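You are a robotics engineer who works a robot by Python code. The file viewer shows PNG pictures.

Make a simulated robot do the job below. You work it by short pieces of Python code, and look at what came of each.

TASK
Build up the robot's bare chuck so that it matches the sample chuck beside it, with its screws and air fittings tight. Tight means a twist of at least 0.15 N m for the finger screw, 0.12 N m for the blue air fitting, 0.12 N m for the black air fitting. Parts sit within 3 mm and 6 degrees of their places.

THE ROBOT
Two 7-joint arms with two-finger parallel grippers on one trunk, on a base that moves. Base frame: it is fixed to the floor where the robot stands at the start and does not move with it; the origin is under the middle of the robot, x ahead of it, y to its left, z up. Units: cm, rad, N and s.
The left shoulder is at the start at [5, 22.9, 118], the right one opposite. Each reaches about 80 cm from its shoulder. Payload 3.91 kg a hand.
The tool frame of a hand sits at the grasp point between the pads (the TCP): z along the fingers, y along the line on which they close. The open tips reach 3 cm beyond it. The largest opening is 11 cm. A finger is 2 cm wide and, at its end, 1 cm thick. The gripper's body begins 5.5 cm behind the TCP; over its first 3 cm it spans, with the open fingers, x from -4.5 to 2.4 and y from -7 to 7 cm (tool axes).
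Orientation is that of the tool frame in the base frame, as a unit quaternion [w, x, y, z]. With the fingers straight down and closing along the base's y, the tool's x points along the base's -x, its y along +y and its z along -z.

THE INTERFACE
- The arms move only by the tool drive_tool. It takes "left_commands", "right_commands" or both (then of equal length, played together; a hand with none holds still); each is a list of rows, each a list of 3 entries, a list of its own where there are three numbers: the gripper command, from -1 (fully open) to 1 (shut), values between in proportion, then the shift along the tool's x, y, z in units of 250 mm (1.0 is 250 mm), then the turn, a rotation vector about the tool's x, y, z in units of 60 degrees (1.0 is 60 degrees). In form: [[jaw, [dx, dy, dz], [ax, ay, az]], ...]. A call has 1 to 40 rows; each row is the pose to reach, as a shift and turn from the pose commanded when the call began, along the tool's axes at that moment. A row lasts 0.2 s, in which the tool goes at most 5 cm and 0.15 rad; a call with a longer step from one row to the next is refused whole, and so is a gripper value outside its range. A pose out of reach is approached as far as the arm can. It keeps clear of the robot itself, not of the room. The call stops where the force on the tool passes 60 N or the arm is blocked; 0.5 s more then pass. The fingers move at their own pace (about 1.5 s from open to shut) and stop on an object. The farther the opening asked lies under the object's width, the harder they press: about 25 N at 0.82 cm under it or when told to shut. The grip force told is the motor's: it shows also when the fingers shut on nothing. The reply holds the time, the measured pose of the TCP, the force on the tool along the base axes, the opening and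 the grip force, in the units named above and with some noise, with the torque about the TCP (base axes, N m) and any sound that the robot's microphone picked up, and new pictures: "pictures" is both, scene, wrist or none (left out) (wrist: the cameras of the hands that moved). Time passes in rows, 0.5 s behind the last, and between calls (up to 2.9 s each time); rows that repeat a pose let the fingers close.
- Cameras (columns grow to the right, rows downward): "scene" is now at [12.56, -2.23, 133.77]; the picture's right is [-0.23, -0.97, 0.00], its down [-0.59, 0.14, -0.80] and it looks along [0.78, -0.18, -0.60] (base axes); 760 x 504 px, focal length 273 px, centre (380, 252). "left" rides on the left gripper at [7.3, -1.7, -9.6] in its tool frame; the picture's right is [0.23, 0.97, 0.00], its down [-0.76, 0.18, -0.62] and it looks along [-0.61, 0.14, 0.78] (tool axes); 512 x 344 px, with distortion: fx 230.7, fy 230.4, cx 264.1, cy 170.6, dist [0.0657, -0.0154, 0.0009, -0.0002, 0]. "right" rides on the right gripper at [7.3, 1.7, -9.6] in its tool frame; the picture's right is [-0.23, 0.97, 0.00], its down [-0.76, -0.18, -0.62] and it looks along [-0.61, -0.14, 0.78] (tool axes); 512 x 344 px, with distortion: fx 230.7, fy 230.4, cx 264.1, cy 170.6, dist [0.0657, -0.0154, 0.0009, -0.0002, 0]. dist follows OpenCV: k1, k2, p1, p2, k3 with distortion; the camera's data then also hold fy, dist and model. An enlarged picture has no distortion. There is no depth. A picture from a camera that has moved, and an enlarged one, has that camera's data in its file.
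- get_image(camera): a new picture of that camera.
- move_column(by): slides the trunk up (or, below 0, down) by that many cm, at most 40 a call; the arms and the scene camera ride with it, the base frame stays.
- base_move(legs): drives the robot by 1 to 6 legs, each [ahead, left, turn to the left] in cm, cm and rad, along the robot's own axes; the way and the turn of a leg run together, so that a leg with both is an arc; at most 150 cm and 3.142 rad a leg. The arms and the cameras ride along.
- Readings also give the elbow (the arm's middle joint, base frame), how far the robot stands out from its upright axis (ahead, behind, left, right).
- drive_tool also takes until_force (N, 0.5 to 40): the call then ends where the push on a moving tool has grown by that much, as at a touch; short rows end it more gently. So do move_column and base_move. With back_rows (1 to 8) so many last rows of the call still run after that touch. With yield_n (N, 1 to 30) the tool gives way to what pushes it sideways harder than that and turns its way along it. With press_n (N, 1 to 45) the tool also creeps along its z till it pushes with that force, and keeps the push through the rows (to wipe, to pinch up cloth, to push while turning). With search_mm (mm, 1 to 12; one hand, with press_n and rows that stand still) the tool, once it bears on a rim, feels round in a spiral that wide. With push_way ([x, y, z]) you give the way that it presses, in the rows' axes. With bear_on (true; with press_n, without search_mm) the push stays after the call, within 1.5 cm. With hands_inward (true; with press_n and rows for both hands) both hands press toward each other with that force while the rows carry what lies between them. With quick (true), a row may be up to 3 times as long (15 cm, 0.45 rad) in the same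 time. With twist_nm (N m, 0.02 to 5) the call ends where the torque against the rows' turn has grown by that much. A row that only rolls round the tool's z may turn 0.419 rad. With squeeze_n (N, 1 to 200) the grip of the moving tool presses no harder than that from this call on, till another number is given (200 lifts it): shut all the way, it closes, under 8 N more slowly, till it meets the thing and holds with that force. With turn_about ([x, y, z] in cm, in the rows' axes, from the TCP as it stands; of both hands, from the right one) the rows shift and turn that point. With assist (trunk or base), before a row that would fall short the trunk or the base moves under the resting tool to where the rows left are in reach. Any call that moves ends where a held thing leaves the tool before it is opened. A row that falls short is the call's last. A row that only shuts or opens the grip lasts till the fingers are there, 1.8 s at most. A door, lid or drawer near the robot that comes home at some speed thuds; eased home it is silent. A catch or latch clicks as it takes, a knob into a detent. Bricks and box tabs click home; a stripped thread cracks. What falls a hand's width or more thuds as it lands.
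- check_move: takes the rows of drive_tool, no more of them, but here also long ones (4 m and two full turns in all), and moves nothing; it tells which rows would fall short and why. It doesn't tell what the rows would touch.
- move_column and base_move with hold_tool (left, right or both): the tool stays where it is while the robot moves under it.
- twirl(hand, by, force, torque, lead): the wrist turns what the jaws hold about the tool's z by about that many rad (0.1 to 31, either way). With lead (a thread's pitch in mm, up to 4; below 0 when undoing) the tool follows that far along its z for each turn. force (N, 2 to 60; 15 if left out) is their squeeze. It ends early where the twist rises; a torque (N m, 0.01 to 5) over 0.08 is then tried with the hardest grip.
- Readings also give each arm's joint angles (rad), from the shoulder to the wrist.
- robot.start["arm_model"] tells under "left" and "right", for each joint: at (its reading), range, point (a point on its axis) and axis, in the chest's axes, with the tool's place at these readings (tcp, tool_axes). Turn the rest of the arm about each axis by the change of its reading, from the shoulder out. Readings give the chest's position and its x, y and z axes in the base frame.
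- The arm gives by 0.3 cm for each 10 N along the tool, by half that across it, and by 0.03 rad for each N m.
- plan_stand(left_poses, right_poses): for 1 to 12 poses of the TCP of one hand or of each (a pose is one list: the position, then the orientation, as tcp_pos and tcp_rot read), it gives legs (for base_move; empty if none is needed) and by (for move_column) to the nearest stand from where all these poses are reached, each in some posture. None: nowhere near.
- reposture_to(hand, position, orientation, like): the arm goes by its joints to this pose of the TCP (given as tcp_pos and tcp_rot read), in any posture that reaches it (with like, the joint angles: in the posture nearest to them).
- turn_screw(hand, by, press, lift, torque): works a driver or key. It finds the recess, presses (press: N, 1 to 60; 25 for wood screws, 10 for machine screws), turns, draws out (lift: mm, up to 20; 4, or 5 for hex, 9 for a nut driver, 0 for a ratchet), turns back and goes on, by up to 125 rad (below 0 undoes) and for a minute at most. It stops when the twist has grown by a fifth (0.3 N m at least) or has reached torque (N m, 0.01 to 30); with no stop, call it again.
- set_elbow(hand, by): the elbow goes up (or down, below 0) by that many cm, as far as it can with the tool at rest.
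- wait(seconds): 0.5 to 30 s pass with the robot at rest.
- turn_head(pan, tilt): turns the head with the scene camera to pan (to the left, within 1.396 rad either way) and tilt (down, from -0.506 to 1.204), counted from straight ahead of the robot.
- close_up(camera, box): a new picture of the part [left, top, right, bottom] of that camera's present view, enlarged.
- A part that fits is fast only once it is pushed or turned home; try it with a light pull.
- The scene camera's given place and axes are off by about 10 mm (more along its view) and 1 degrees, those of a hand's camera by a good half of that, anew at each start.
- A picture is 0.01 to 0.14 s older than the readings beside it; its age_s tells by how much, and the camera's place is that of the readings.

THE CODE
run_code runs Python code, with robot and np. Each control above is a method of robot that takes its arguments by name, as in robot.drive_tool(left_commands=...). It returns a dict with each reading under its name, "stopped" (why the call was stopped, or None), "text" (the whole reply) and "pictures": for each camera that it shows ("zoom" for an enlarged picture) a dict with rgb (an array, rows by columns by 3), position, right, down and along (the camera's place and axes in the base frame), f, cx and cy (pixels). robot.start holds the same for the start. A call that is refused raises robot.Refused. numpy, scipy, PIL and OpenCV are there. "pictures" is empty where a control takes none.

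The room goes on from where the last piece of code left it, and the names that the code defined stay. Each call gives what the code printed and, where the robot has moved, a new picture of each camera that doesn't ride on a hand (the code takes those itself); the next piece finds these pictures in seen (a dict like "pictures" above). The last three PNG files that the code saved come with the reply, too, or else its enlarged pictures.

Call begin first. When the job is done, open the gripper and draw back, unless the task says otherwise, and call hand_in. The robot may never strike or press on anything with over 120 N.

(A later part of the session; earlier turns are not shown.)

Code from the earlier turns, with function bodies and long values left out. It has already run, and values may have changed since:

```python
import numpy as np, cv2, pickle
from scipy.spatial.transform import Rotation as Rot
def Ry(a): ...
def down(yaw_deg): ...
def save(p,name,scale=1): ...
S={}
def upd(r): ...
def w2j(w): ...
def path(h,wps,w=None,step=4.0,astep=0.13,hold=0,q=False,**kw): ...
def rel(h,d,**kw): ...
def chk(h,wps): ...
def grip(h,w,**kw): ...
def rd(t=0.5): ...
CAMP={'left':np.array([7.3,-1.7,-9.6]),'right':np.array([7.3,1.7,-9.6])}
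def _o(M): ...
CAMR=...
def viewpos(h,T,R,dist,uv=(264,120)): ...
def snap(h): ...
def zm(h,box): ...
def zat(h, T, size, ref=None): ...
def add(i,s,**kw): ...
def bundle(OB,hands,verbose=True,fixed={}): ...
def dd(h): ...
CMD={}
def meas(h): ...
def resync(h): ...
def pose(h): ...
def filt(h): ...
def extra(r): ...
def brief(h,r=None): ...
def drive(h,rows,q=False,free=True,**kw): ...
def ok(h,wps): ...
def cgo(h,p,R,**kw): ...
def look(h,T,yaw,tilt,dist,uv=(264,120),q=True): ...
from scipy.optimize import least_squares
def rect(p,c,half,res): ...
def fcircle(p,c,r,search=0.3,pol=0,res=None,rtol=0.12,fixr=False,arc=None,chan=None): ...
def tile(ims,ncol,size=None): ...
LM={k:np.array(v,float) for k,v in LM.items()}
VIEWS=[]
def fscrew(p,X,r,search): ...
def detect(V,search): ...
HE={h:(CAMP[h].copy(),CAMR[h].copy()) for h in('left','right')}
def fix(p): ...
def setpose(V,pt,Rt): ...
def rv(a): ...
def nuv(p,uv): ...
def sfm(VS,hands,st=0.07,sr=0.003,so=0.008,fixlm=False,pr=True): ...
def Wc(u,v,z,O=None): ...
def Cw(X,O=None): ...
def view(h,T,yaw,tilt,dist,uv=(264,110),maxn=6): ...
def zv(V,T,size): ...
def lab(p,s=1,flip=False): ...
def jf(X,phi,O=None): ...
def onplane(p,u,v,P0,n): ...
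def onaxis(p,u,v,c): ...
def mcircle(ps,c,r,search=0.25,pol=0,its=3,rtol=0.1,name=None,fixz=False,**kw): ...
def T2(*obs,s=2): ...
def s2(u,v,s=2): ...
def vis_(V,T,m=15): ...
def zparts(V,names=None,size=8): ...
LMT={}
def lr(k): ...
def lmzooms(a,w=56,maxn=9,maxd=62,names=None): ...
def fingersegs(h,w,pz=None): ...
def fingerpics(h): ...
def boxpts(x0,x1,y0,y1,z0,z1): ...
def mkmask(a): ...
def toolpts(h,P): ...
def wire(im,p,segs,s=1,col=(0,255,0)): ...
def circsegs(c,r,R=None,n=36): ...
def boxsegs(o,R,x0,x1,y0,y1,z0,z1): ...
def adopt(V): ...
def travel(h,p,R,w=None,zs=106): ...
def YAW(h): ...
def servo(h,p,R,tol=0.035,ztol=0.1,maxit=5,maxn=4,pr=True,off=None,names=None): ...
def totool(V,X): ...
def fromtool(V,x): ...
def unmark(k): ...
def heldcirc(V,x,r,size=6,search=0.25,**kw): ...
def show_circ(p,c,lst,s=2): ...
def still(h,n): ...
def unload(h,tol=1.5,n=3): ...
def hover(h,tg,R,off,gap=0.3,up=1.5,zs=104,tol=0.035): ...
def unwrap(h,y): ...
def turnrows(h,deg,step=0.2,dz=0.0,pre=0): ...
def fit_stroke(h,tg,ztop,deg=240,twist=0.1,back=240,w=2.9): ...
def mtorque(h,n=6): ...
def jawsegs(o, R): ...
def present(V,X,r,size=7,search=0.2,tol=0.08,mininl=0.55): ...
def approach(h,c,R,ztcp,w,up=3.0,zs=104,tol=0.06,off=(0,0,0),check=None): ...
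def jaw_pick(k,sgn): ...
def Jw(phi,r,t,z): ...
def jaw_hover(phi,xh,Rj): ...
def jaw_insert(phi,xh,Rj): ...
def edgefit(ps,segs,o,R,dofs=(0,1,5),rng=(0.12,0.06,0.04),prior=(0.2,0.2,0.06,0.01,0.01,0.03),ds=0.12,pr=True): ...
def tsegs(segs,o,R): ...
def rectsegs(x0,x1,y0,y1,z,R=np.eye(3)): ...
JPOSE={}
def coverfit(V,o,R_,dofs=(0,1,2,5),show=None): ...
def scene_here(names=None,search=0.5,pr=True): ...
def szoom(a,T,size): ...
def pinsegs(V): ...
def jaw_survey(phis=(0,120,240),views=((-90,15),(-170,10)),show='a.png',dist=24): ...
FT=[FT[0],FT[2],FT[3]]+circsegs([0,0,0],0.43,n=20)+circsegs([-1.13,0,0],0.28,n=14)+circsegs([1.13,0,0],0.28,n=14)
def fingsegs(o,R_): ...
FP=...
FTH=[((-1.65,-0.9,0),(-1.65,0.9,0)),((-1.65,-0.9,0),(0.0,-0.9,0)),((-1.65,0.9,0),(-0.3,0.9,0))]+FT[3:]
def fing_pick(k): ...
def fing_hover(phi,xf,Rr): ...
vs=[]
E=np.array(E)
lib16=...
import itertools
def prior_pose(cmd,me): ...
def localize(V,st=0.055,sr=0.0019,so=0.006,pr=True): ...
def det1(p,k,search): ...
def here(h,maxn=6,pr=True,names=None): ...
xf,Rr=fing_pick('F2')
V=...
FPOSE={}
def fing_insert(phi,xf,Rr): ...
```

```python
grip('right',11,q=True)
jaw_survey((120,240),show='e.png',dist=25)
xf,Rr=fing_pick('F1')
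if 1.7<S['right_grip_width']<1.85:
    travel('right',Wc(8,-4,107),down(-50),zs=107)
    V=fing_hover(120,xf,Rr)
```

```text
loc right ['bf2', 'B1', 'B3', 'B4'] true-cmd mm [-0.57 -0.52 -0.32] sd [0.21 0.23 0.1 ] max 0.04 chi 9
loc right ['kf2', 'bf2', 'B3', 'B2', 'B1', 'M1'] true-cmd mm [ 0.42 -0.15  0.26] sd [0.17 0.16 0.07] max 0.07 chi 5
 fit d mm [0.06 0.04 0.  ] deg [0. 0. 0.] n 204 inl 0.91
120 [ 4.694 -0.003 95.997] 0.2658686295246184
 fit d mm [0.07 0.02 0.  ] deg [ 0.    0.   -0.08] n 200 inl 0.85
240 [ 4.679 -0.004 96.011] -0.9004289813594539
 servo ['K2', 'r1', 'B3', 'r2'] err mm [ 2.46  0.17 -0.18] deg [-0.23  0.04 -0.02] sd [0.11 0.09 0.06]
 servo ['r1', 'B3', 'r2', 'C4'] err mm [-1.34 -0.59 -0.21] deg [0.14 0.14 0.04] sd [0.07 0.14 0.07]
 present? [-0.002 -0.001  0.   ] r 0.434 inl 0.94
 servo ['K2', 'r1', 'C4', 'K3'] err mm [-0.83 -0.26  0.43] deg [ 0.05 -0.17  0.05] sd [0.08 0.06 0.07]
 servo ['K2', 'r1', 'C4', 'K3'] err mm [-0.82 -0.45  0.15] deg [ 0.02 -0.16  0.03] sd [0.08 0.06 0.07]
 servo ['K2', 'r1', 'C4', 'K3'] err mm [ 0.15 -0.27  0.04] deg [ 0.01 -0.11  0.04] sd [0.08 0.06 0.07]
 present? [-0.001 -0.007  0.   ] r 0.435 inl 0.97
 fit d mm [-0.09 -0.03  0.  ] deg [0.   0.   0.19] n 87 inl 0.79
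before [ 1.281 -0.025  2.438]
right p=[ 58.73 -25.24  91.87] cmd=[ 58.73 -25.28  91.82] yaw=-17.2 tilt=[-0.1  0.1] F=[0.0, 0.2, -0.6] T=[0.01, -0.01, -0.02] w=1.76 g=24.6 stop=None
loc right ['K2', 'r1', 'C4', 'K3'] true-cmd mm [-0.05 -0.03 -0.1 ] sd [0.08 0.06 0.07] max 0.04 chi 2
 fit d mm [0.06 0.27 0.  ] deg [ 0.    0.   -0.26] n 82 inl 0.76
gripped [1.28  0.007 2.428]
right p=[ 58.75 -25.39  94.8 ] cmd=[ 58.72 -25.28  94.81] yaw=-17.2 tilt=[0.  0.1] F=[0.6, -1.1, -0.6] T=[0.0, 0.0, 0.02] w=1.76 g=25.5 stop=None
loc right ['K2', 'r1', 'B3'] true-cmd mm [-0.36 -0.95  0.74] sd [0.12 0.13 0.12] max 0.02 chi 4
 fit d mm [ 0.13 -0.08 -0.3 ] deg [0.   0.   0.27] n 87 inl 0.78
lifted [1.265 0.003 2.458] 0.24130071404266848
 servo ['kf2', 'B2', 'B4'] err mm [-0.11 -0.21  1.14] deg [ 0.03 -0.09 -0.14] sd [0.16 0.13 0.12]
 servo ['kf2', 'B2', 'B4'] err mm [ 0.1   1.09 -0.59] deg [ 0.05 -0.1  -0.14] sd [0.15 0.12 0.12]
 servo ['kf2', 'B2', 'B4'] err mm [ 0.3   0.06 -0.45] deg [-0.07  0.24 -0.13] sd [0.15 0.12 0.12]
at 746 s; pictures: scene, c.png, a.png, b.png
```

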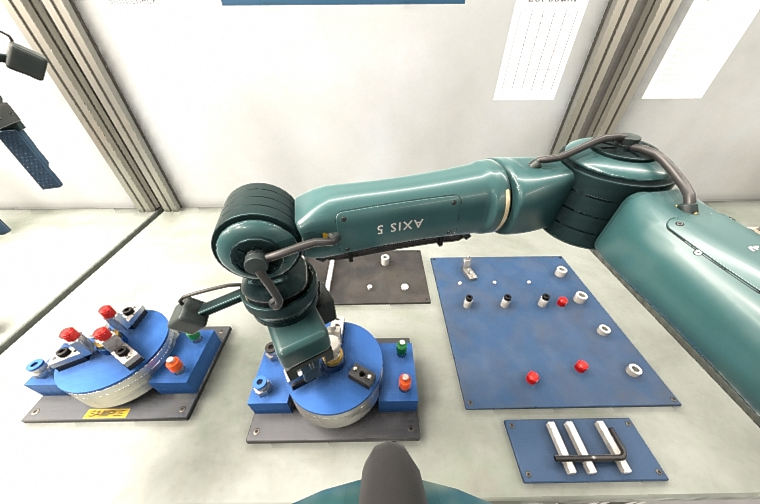

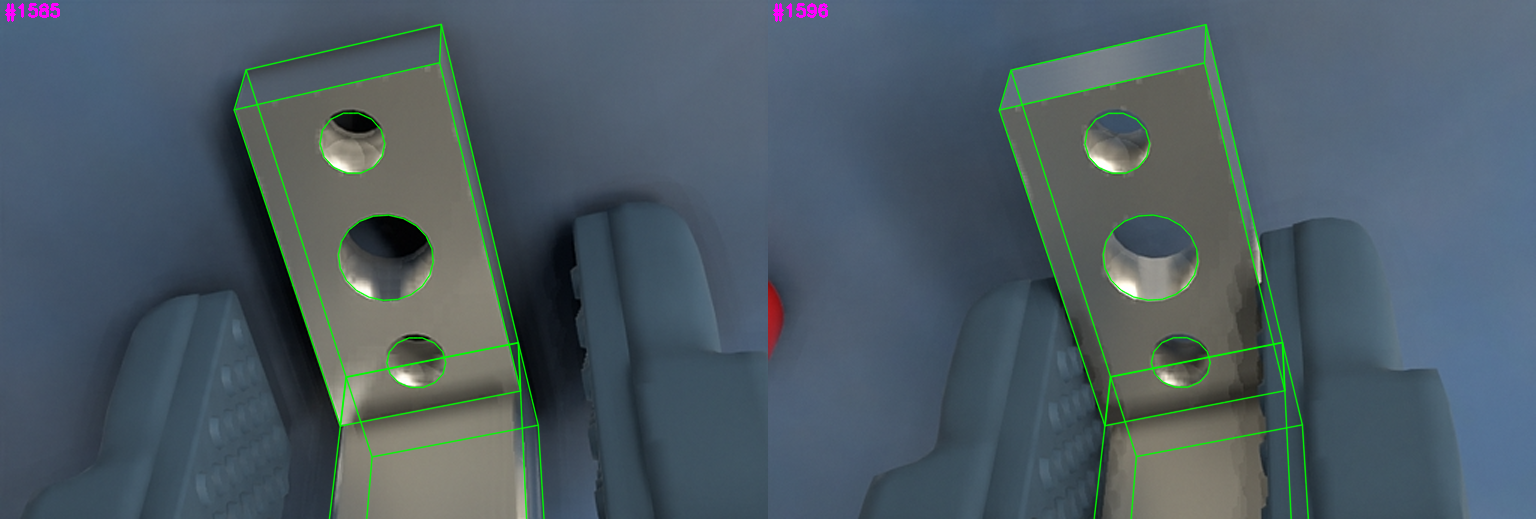

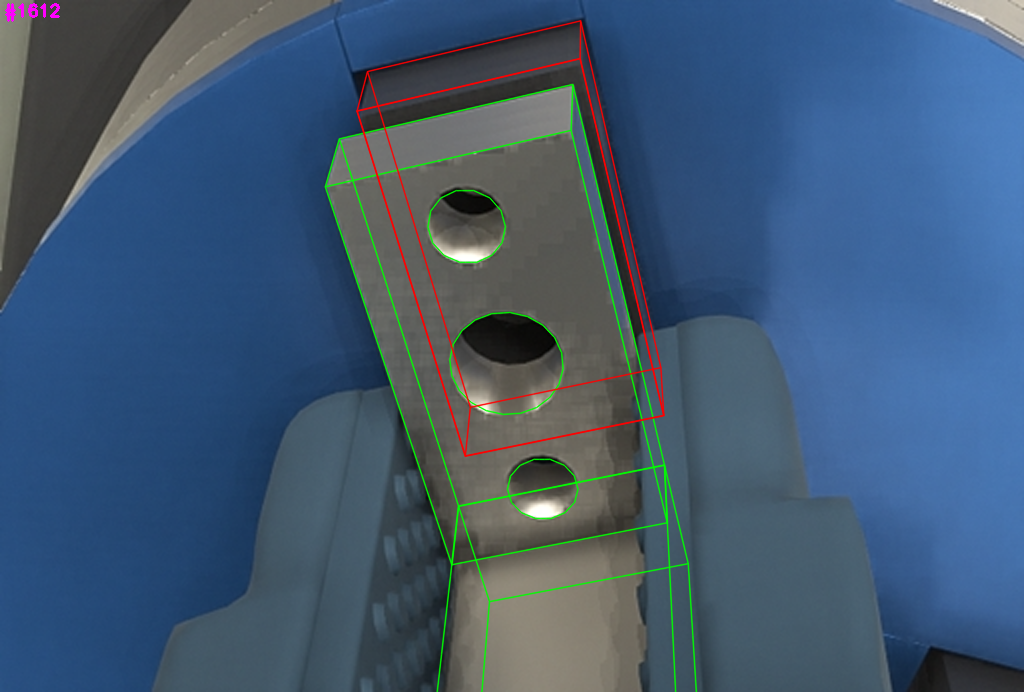

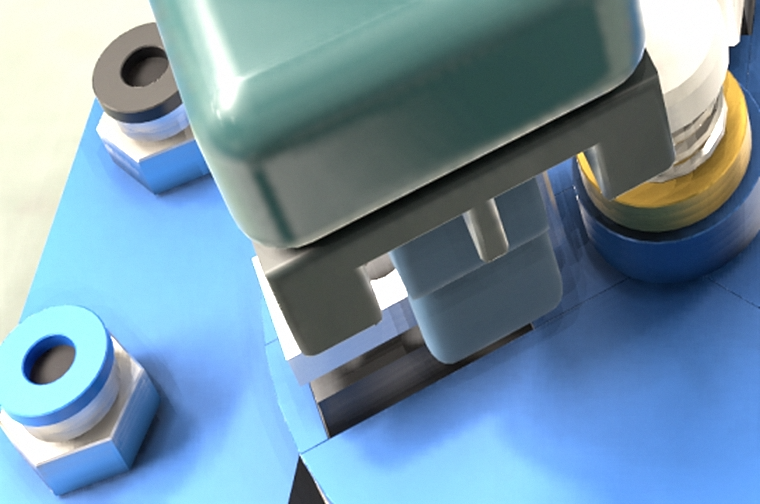

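```python
if fing_insert(120,xf,Rr):
    grip('right',11,q=True)
    jaw_survey((240,),show='e.png',dist=25)
    o,Rf=FP['F3'];a=np.degrees(np.arctan2(Rf[1,0],Rf[0,0]));R=down(a-180)
    c=o+Rf@[1.3,0,0]
    V=approach('right',c,R,91.82,3.2,up=3.2,zs=107,tol=0.07,check=(o+Rf@[2.17,0,3.26],0.25,6,0.15,0.15,0.4))
    z0=zv(V,c+[0,0,1],8);save(wire(lab(z0,2),z0,fingsegs(o,Rf),2),'a.png')
```

```text
right p=[50.    1.44 99.36] cmd=[50.    1.44 99.36] yaw=-50.6 tilt=[ 0.1 -0.3] F=[-0.1, 0.1, 0.6] T=[0.0, 0.02, 0.01] w=1.76 g=25.0 stop=stopped in row 13 (right hand): the force on the tool changed by as much as was asked; the commanded pose now lies on the row's line, as far along as the tool got | stopped in row 13 (right hand): the force on the tool changed by as much as was asked; the commanded pose now lies on the row's line, as far along as the tool got
right p=[50.    1.44 99.34] cmd=[50.    1.44 99.34] yaw=-50.6 tilt=[ 0.2 -0.4] F=[0.7, 0.5, 7.6] T=[-0.02, 0.13, -0.01] w=1.76 g=24.6 stop=None
loc right ['bf2', 'kf2', 'B2', 'B4'] true-cmd mm [-0.18 -0.54  0.62] sd [0.1  0.08 0.1 ] max 0.05 chi 4
top [ 4.727  0.032 96.943]
 unloaded [-0.07 -0.06  0.24]
loc right ['kf2', 'B2'] true-cmd mm [ 0.06 -0.57 -0.44] sd [0.26 0.13 0.5 ] max 0.02 chi 1
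 fit d mm [-0.2   0.12 -0.19] deg [0.   0.   0.06] n 87 inl 0.62
finger [ 4.716  0.005 96.898]
loc right ['bf2', 'B1', 'B3', 'B4'] true-cmd mm [-0.11  0.01  0.63] sd [0.21 0.23 0.1 ] max 0.03 chi 2
loc right ['kf2', 'bf2', 'B3', 'B2', 'B1', 'M1'] true-cmd mm [-0.09 -0.55 -0.15] sd [0.17 0.16 0.07] max 0.06 chi 5
 fit d mm [-0.07  0.06  0.  ] deg [ 0.    0.   -0.02] n 201 inl 0.88
240 [ 4.676 -0.013 96.011] -0.9248024601074576
 servo ['M2', 'C4'] err mm [ 0.32 -0.99 -0.03] deg [ 0.02 -0.05 -0.04] sd [0.11 0.16 0.29]
 present? [-0.021 -0.004  0.   ] r 0.247 inl 0.94
 servo ['M2', 'C4'] err mm [-0.74  0.36  0.23] deg [ 0.01 -0.08 -0.06] sd [0.09 0.14 0.28]
 servo ['M2', 'C4'] err mm [-0.56  0.55  0.39] deg [ 0.02 -0.08 -0.06] sd [0.09 0.14 0.28]
 servo ['M2', 'C4'] err mm [ 0.62 -0.22  0.17] deg [ 0.04 -0.04 -0.03] sd [0.09 0.14 0.28]
 present? [-0.029 -0.005  0.   ] r 0.247 inl 0.89
at 768 s; pictures: scene, d.png, e.png, a.png
```

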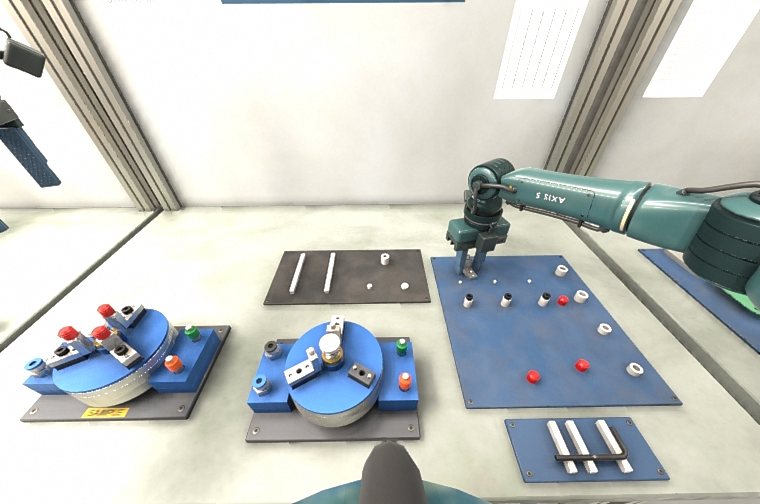

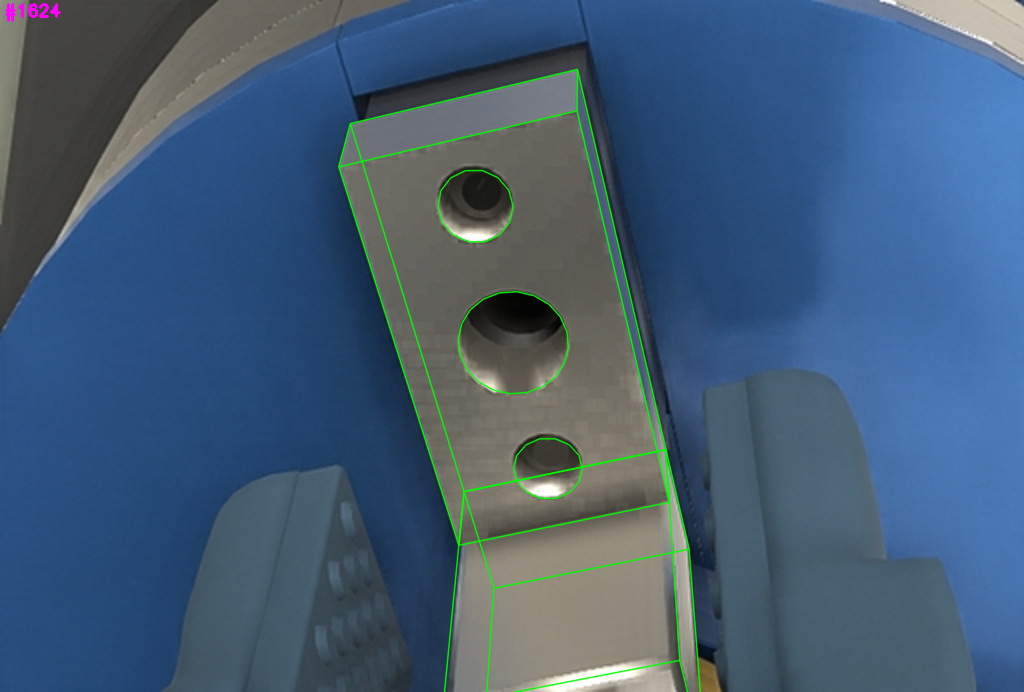

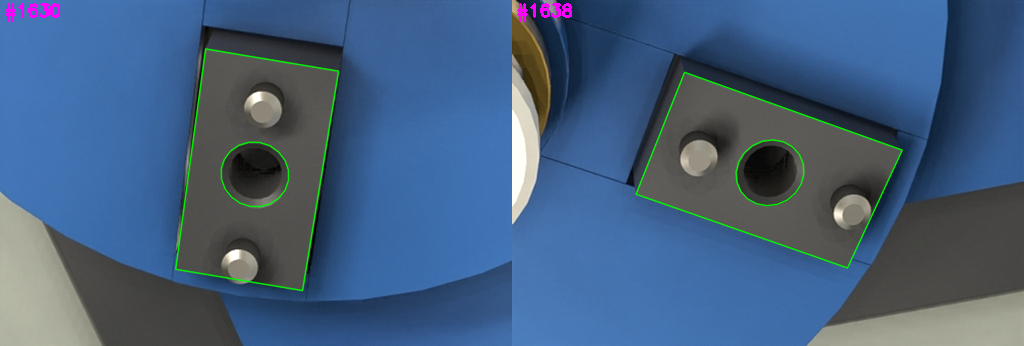

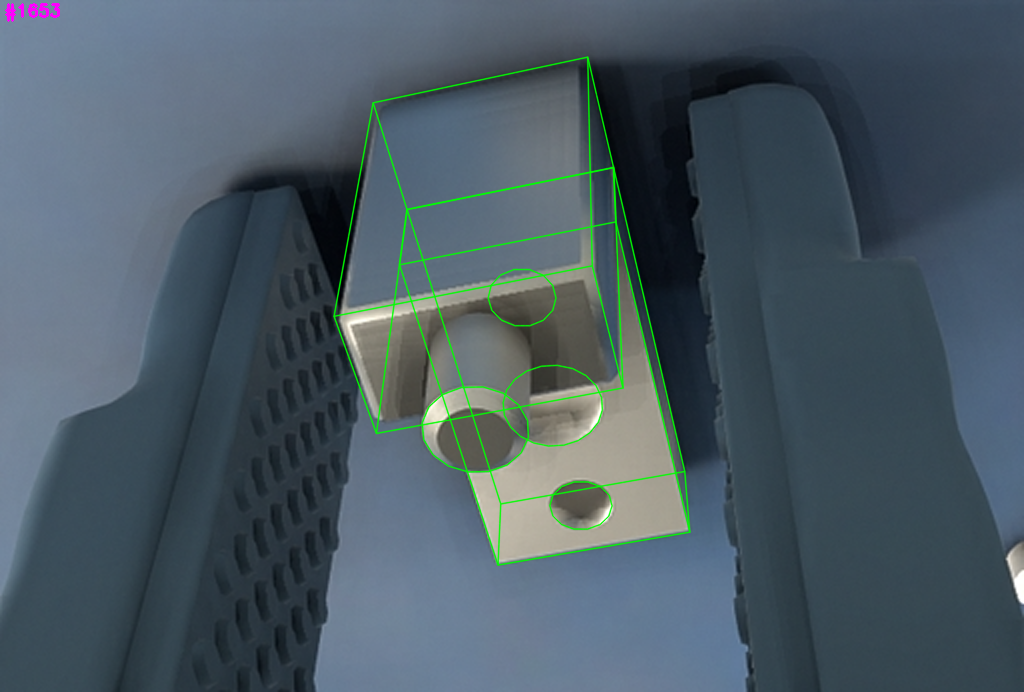

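```python
FTI=[((-1.65,-0.9,0),(-1.65,0.9,0))]+circsegs([-1.13,0,0],0.28,n=14)+circsegs([2.17,0,3.3],0.247,n=14)
o1,R1=edgefit([z0],FTI,o,Rf,dofs=(0,1,5));print(totool(V,o1))
grip('right',0,squeeze_n=200)
V=here('right',maxn=4);adopt(V)
z=zv(V,c+[0,0,1],8);o1,R1=edgefit([z],FTI,o1,R1,dofs=(0,1,5));xf,Rr=totool(V,o1),V['true'][1].T@R1;print('gripped',xf,np.degrees(np.arctan2(Rr[1,0],Rr[0,0])))
rel('right',[0,0,3],step=0.6,free=False,until_force=12)
V=here('right',maxn=3);adopt(V)
z=zv(V,fromtool(V,xf+[1.3,0,-1]),8);o1,R1=edgefit([z],FTI,fromtool(V,xf),V['true'][1]@Rr,dofs=(0,1,2,5),prior=(0.2,0.2,0.04,0.01,0.01,0.03));xf,Rr=totool(V,o1),V['true'][1].T@R1;print('lifted',xf,np.degrees(np.arctan2(Rr[1,0],Rr[0,0])))
save(wire(lab(z,1.5),z,fingsegs(o1,R1),1.5),'c.png')
if 1.7<S['right_grip_width']<1.85:
    travel('right',Wc(2,-12,107),down(-112),zs=107)
    V=fing_hover(240,xf,Rr)
```

```text
fit d mm [0.15 0.04 0.  ] deg [ 0.    0.   -0.03] n 43 inl 0.81
[-1.233  0.045  2.424]
right p=[ 80.69 -23.34  91.8 ] cmd=[ 80.76 -23.33  91.8 ] yaw=-157.3 tilt=[-0.   0.1] F=[-0.5, -0.2, 0.1] T=[-0.01, 0.02, -0.01] w=1.77 g=25.0 stop=None
loc right ['M2', 'C4'] true-cmd mm [0.03 0.05 0.63] sd [0.09 0.14 0.28] max 0.01 chi 3
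 fit d mm [0.07 0.38 0.  ] deg [0.   0.   0.04] n 37 inl 0.78
gripped [-1.214  0.018  2.488] 0.06287709031819795
right p=[ 80.86 -23.39  94.91] cmd=[ 80.77 -23.32  94.87] yaw=-157.3 tilt=[0. 0.] F=[-0.5, -0.2, -0.4] T=[0.0, -0.03, 0.01] w=1.77 g=24.9 stop=None
loc right ['M2', 'C4'] true-cmd mm [ 0.45 -0.88 -0.14] sd [0.11 0.16 0.29] max 0.01 chi 2
 fit d mm [-0.11 -0.03 -0.13] deg [0.   0.   0.03] n 36 inl 0.67
lifted [-1.225  0.017  2.501] 0.037469281251083446
 servo ['B1', 'B3', 'M1'] err mm [ 0.13 -0.34  1.24] deg [-0.08  0.06 -0.07] sd [0.25 0.15 0.07]
 servo ['B3', 'B1', 'M1'] err mm [-0.21 -0.16 -0.06] deg [-0.11 -0.04 -0.02] sd [0.23 0.15 0.06]
at 776 s; pictures: scene, c.png, a.png, b.png
```

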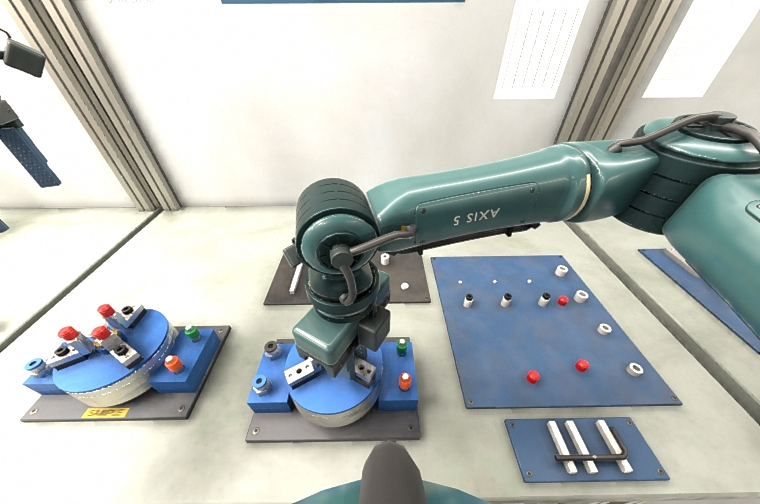

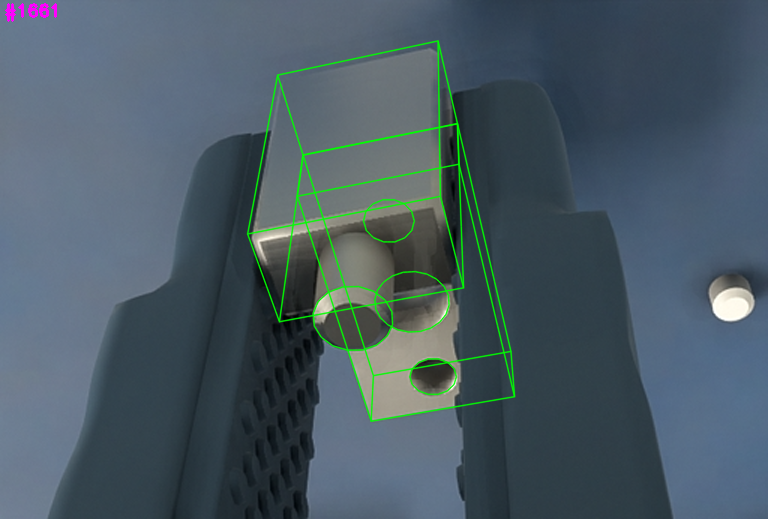

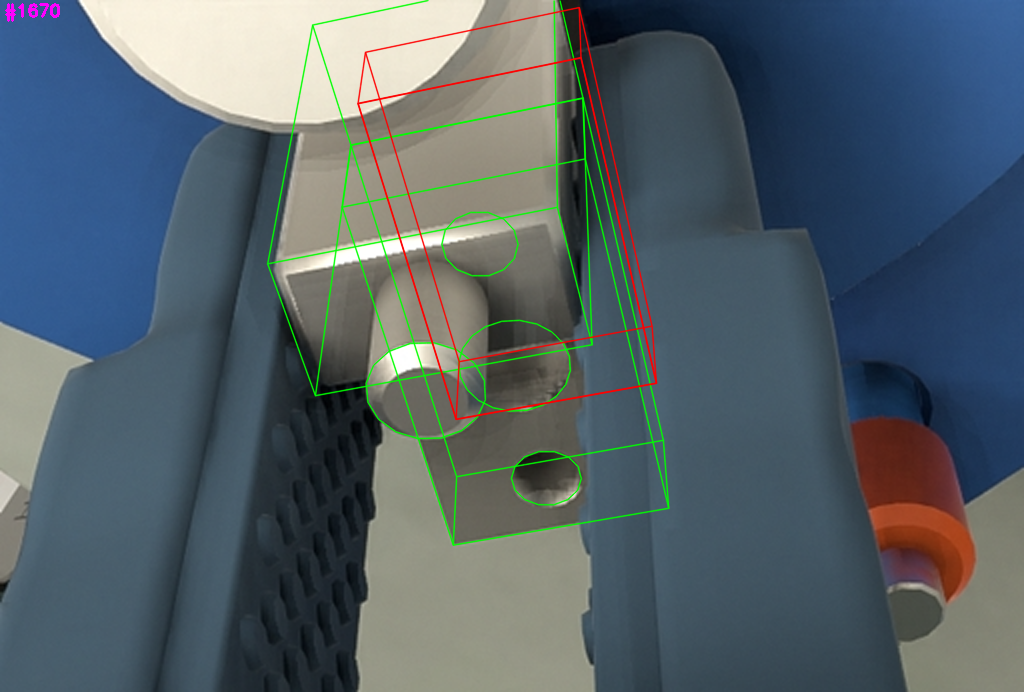

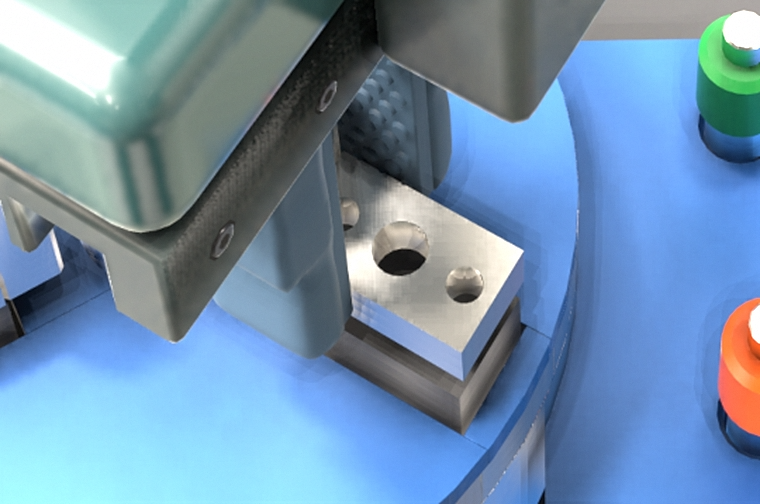

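```python
FTH_keep=FTH;FTH=FTI
okk=fing_insert(240,xf,Rr);FTH=FTH_keep
def fing_survey(phis=(0,120,240),views=((-90,15),(-170,10)),show='a.png',dist=24,segs=None):
    VJ=[]
    for yw,tl in views:
        V=view('right',Wc(0,0,98),yw,tl,dist,uv=(264,110));adopt(V)
        VJ.append({phi:zv(V,Jw(phi,4.4,0,97.3),7.5) for phi in phis})
    ims=[]
    for phi in phis:
        ps=[vj[phi] for vj in VJ]
        o,R_=edgefit(ps,FTH if segs is None else segs,*FPOSE[phi],dofs=(0,1,2,5),rng=(0.15,0.06,0.04));FPOSE[phi]=(o,R_)
        print(phi,jf(o,phi),(np.degrees(np.arctan2(R_[1,0],R_[0,0]))-9.3-phi)%360-180)
        ims+=[wire(lab(p),p,tsegs(FT,o,R_)) for p in ps]
    save(tile(ims,len(views)),show);return VJ
if okk:
    grip('right',11,q=True)
    VJ=fing_survey()
```

```text
right p=[50.93 -4.56 99.48] cmd=[50.93 -4.56 99.48] yaw=-111.5 tilt=[ 0.1 -0.1] F=[-0.1, 0.9, 0.5] T=[-0.04, 0.01, 0.03] w=1.77 g=24.8 stop=stopped in row 12 (right hand): the force on the tool changed by as much as was asked; the commanded pose now lies on the row's line, as far along as the tool got | stopped in row 12 (right hand): the force on the tool changed by as much as was asked; the commanded pose now lies on the row's line, as far along as the tool got
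right p=[50.93 -4.55 99.48] cmd=[50.93 -4.55 99.48] yaw=-111.6 tilt=[0. 0.] F=[-0.5, -0.4, 7.0] T=[-0.13, 0.03, 0.01] w=1.77 g=24.8 stop=None
loc right ['B3', 'M1'] true-cmd mm [0.12 0.93 0.  ] sd [0.25 0.17 0.33] max 0.02 chi 3
top [ 4.661 -0.061 96.979]
 unloaded [ 0.82 -0.17  0.09]
loc right ['B3', 'M1'] true-cmd mm [0.36 1.39 0.4 ] sd [0.27 0.18 0.34] max 0.01 chi 1
 fit d mm [-1.02 -0.21 -0.36] deg [0.   0.   0.49] n 43 inl 0.81
finger [ 4.732 -0.1   96.895]
loc right ['bf2', 'B1', 'B3', 'B4'] true-cmd mm [ 0.27  0.11 -0.37] sd [0.21 0.23 0.1 ] max 0.02 chi 3
loc right ['kf2', 'bf2', 'B3', 'B2', 'B1', 'M1'] true-cmd mm [-0.93  0.79 -0.06] sd [0.17 0.16 0.07] max 0.06 chi 6
 fit d mm [-0.11 -0.04 -0.38] deg [ 0.    0.   -0.02] n 174 inl 0.85
0 [ 4.692 -0.062 96.92 ] -0.6235602843606216
 fit d mm [-0.45 -0.02  0.44] deg [ 0.    0.   -0.08] n 166 inl 0.88
120 [ 4.743  0.041 96.942] 0.24880945269319454
 fit d mm [0.33 0.19 0.44] deg [ 0.    0.   -0.33] n 169 inl 0.82
240 [ 4.702 -0.076 96.939] -0.7658196944015003
at 792 s; pictures: scene, d.png, a.png
```

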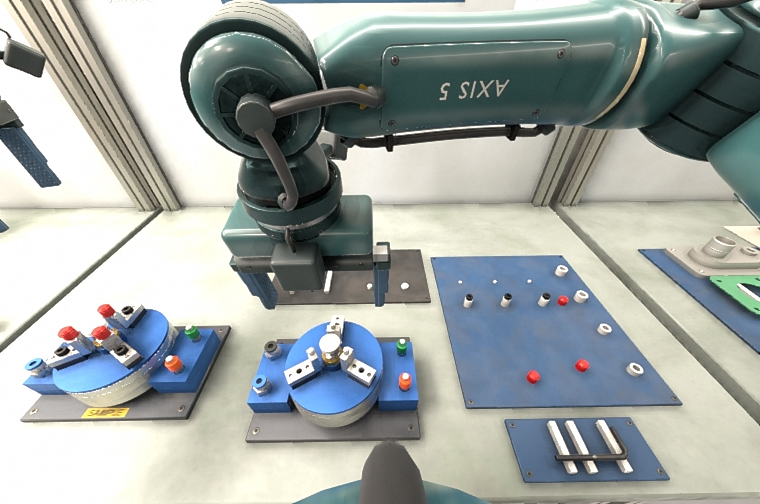

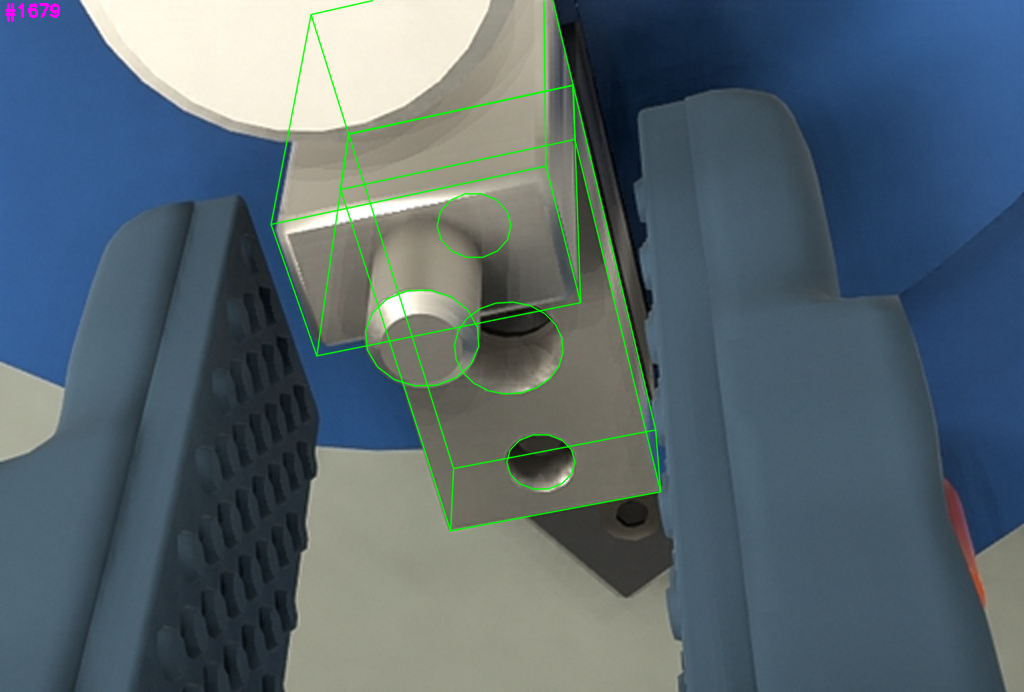

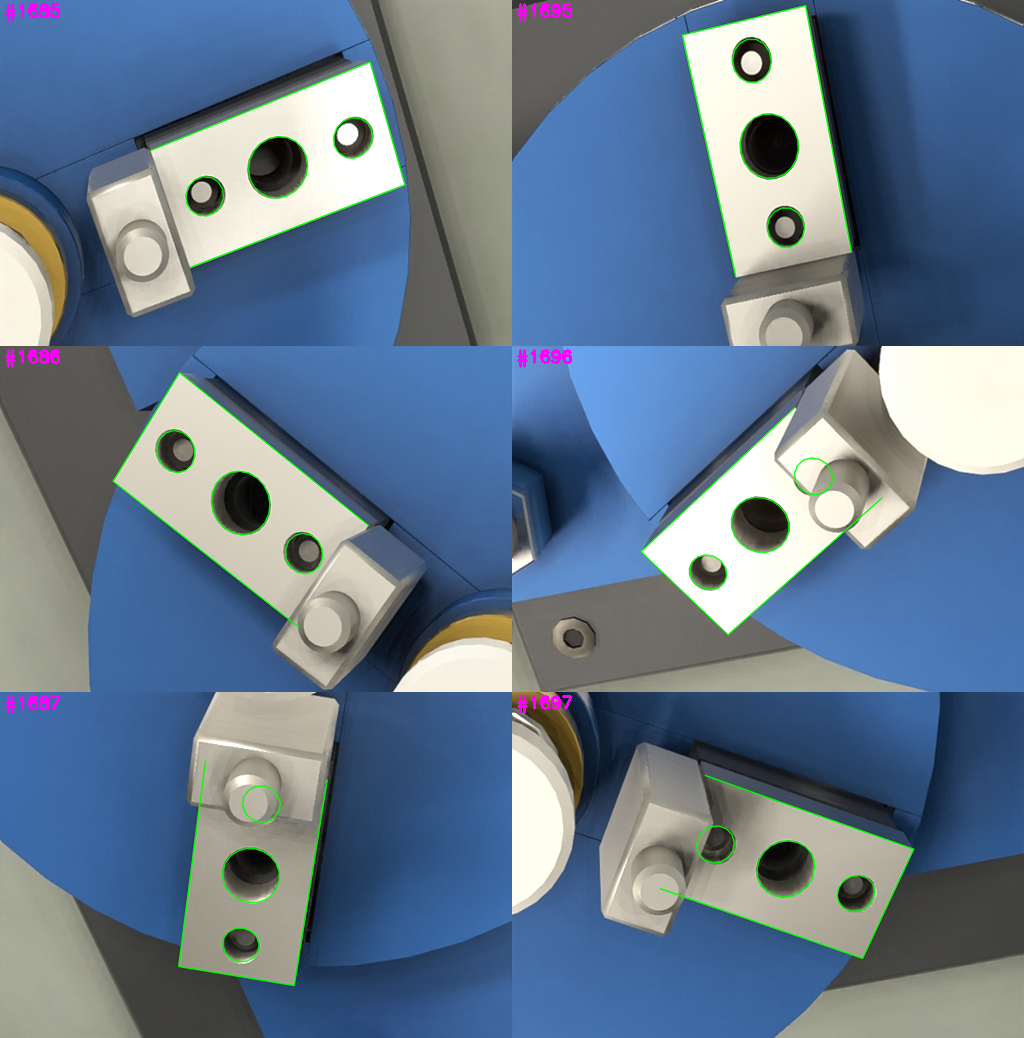

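```python
import inspect
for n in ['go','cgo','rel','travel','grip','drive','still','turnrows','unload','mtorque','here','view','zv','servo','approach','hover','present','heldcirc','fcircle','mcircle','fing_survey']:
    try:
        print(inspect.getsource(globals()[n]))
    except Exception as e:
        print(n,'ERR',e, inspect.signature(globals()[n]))
r=robot.get_image(camera='scene')
print(r['text'])
```

```text
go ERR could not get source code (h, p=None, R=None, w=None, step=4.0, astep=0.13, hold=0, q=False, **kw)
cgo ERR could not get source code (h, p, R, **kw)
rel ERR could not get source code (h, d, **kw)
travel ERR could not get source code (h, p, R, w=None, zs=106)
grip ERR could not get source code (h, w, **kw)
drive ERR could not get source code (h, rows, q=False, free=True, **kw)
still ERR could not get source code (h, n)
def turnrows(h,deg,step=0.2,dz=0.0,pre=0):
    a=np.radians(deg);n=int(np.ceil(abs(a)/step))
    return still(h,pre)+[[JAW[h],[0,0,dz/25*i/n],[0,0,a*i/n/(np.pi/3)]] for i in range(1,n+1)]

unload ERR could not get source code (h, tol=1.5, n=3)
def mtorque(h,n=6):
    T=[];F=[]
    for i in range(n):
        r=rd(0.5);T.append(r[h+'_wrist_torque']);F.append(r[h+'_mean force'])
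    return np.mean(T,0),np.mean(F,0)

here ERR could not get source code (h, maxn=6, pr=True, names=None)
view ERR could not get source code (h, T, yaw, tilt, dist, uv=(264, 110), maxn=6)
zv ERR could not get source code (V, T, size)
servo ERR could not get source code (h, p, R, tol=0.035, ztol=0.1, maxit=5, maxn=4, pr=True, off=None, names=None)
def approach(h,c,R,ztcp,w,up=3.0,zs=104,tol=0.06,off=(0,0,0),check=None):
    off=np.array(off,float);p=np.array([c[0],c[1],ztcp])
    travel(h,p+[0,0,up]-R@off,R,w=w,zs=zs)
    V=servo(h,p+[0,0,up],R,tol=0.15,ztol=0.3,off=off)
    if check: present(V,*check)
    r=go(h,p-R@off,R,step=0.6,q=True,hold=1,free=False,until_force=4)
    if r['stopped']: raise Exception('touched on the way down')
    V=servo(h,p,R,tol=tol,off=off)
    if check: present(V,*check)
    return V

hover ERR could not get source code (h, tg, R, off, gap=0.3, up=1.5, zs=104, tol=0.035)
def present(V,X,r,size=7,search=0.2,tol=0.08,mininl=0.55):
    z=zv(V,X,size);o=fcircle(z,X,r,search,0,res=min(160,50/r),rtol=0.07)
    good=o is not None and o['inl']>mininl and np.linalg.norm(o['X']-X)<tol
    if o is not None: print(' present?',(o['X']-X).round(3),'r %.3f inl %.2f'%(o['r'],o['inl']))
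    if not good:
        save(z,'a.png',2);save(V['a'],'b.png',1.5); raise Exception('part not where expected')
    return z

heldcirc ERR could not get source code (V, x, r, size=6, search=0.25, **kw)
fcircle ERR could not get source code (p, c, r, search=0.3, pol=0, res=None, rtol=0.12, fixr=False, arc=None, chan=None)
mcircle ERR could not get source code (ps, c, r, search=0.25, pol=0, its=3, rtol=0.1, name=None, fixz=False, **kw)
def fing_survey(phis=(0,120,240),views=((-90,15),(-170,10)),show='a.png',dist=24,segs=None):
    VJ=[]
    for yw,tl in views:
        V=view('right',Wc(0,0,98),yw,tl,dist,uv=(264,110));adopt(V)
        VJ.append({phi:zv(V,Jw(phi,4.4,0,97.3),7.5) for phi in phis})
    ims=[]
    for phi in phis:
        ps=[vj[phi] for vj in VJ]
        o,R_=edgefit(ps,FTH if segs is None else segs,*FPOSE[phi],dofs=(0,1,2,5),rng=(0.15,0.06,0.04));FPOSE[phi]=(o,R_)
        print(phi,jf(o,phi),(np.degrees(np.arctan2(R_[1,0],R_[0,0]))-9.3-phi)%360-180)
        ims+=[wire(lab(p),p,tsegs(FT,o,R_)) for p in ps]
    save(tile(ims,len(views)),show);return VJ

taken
at 792 s; pictures: none, as the robot has not moved
```

```python
s=open('lib.py').read()
print(s[:6000]) if False else None
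r=robot.turn_head(pan=-0.35,tilt=0.85); upd(r)
sa=scene_here(['B1','B4','M1','M4','M2','C1','C4','C3','C2'] if all(k in LM for k in ['C2','C3']) else None)
save(sa,'a.png',1.5)
z=szoom(sa,[47.5,-36,90],22);save(z,'b.png',1.5)
z=szoom(sa,[72,-30,90],22);save(z,'c.png',1.5)
print({k:np.round(v,2).tolist() for k,v in LM.items()})
print(LMT)
```

```text
scene ['B4', 'M1', 'M4', 'M2', 'C1', 'C4', 'C3'] [-0.233  0.825  1.041] [0.456 0.003 0.444] max mm 0.09
{'B1': [43.99, 8.13, 88.96], 'B4': [47.41, -12.78, 88.96], 'B3': [60.43, -10.65, 88.96], 'B2': [57.01, 10.25, 88.96], 'K1': [44.67, -27.61, 88.57], 'K4': [47.31, -43.79, 88.57], 'K3': [52.63, -42.92, 88.57], 'K2': [49.99, -26.74, 88.57], 'M1': [52.24, -21.31, 88.57], 'M4': [57.14, -51.3, 88.57], 'M2': [84.21, -16.1, 88.57], 'M3': [89.07, -46.08, 88.57], 'C4': [71.4, -14.54, 88.56], 'C3': [86.6, -12.07, 88.56], 'C1': [66.17, 17.43, 88.56], 'C2': [81.37, 19.92, 88.56], 'S4': [45.05, 20.25, 88.96], 'S1': [41.63, 41.17, 88.97], 'S3': [58.07, 22.38, 88.97], 'S2': [54.65, 43.3, 88.96], 't1': [70.88, -22.51, 91.14], 't2': [72.09, -29.91, 91.14], 't3': [73.27, -37.32, 91.15], 'r2': [60.19, -39.4, 90.08], 'r3': [74.01, -41.17, 90.06], 'r1': [57.1, -31.1, 90.06], 'kf2': [53.19, 8.83, 94.88], 'bf2': [48.06, 7.99, 94.88]}
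{'t1': (np.float64(0.6341786862467467), 0), 't2': (np.float64(0.6409875767240906), 0), 't3': (np.float64(0.6420305571924468), 0), 'r2': (np.float64(0.49814638722375093), 0), 'r3': (np.float64(0.4989874252421771), 0), 'r1': (np.float64(0.4992783057587076), 0), 'kf2': (0.895, 0), 'bf2': (0.895, 0)}
at 793 s; pictures: scene, a.png, b.png, c.png
```

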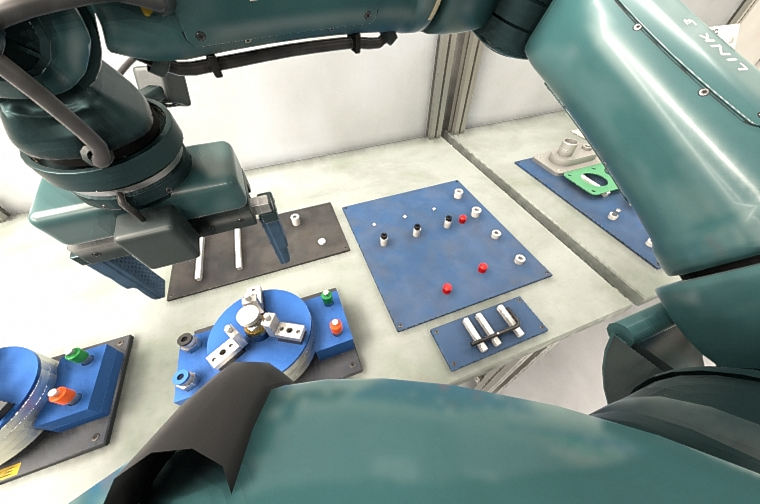

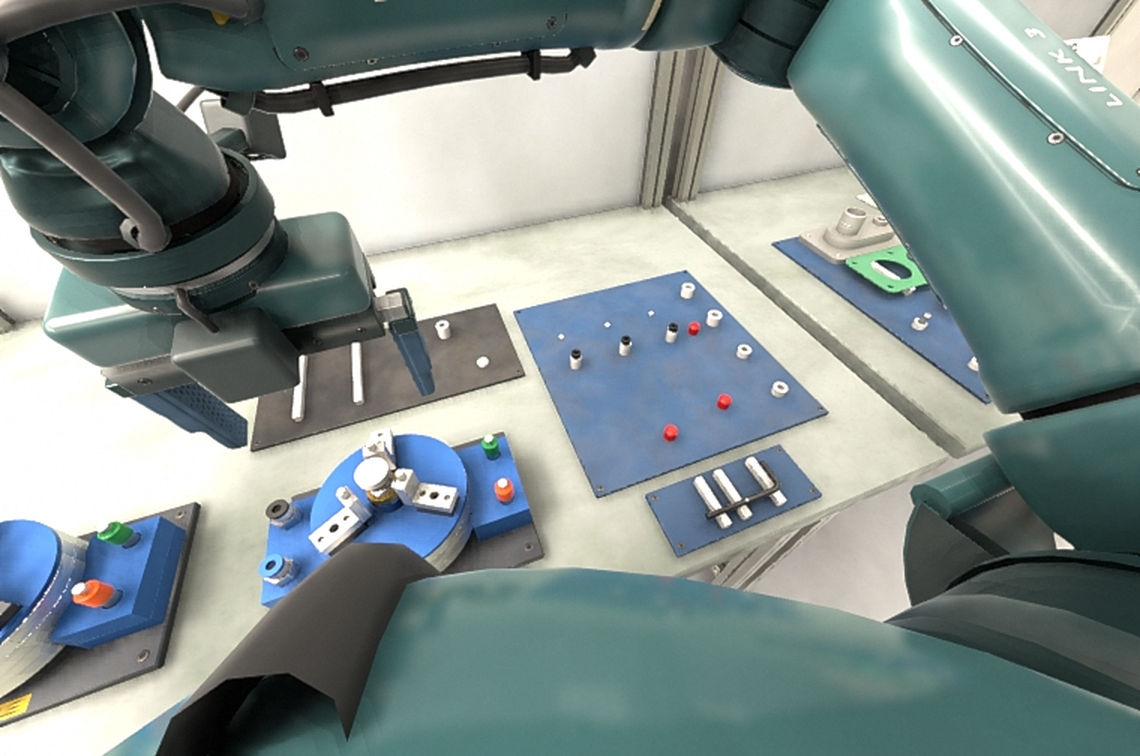

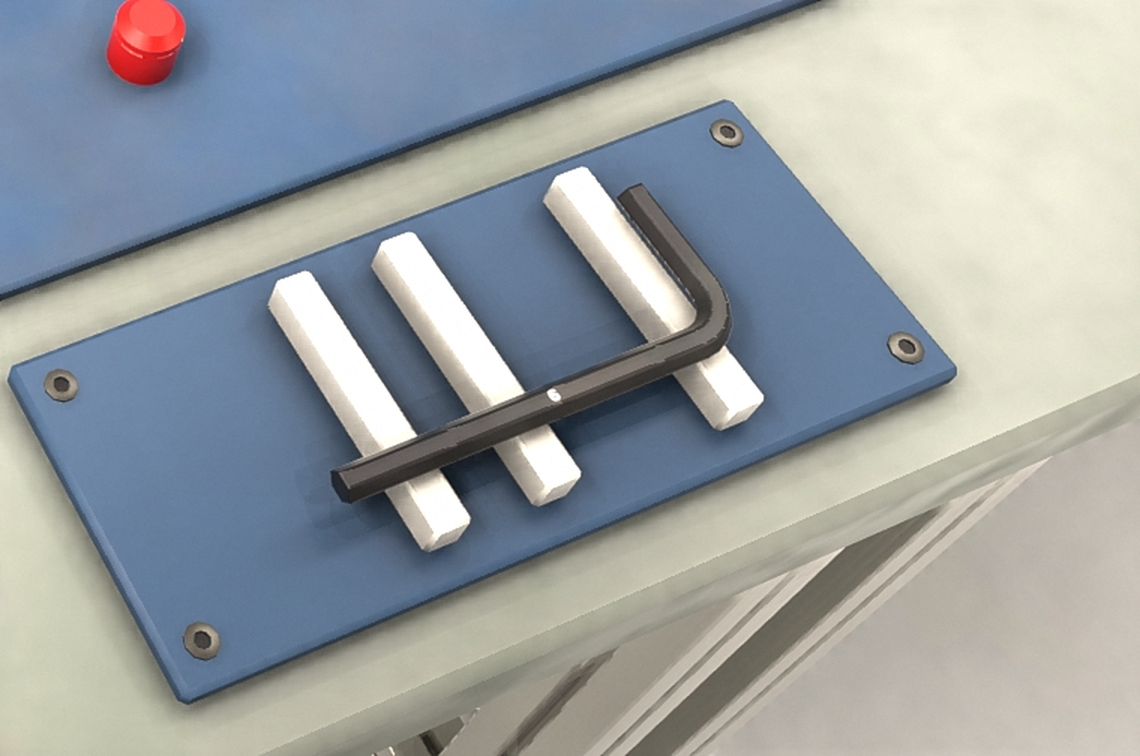

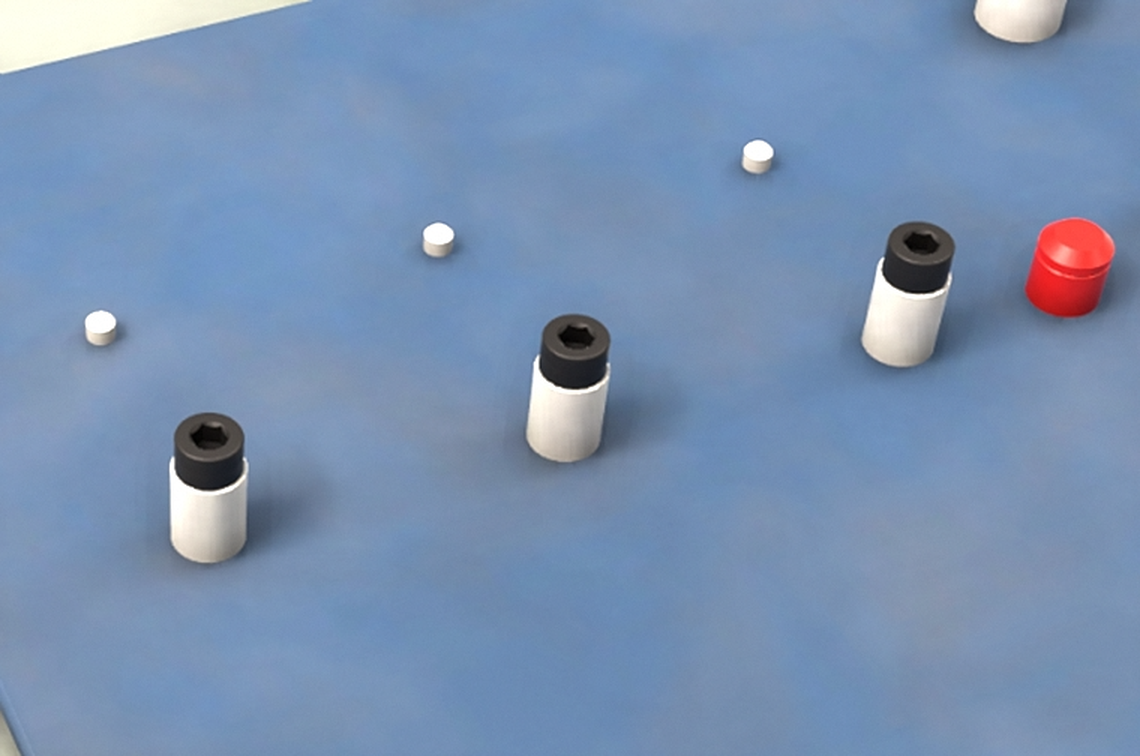

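```python
VJ=fing_survey(show='a.png')
for phi in (0,120,240):
    o,R_=FPOSE[phi]
    for vj in VJ:
        c=fcircle(vj[phi],o,0.45,0.15,1,rtol=0.2)
        if c: print(phi,jf(c['X'],phi),round(c['r'],3),round(c['inl'],2))
i=s.find('def go(');print(s[i:i+900])
i=s.find('def grip(');print(s[i:i+500])
i=s.find('def view(');print(s[i:i+700])
i=s.rfind('def here(');print(s[i:i+2200])
```

```text
loc right ['bf2', 'B1', 'B3', 'B4'] true-cmd mm [ 0.58 -0.98 -0.08] sd [0.21 0.23 0.1 ] max 0.06 chi 6
loc right ['kf2', 'bf2', 'B3', 'B2', 'B1', 'M1'] true-cmd mm [-0.26 -0.29  0.29] sd [0.17 0.16 0.07] max 0.07 chi 9
 fit d mm [ 0.03  0.11 -0.78] deg [0.   0.   0.02] n 174 inl 0.83
0 [ 4.697 -0.052 96.841] -0.6045344322074016
 fit d mm [-0.28  0.25 -0.82] deg [0.   0.   0.03] n 167 inl 0.87
120 [ 4.78   0.047 96.86 ] 0.2763051603107556
 fit d mm [-0.29 -0.15 -0.86] deg [0.   0.   0.01] n 168 inl 0.79
240 [ 4.727 -0.098 96.853] -0.7537459147469008
0 [ 4.683 -0.051 96.841] 0.431 1.0
0 [ 4.686 -0.054 96.841] 0.432 1.0
120 [ 4.774  0.046 96.86 ] 0.43 0.94
120 [ 4.768  0.049 96.86 ] 0.431 1.0
240 [ 4.691 -0.11  96.853] 0.411 0.78
240 [ 4.709 -0.094 96.853] 0.422 0.88
(h, tg, ztop, deg=240, twist=0.1, back=240, w=2.9)
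CAMP={'left':np.array([7.3,-1.7,-9.6]),'right':np.array([
    d=np.array([(uv[0]-264.1)/230.7,(uv[1]-170.6)/2
        os_=[fcircle(p,c,r,search if it==0 else 0.1,pol,rtol=rtol,res=min(160,50/r
at 799 s; pictures: scene, a.png
```

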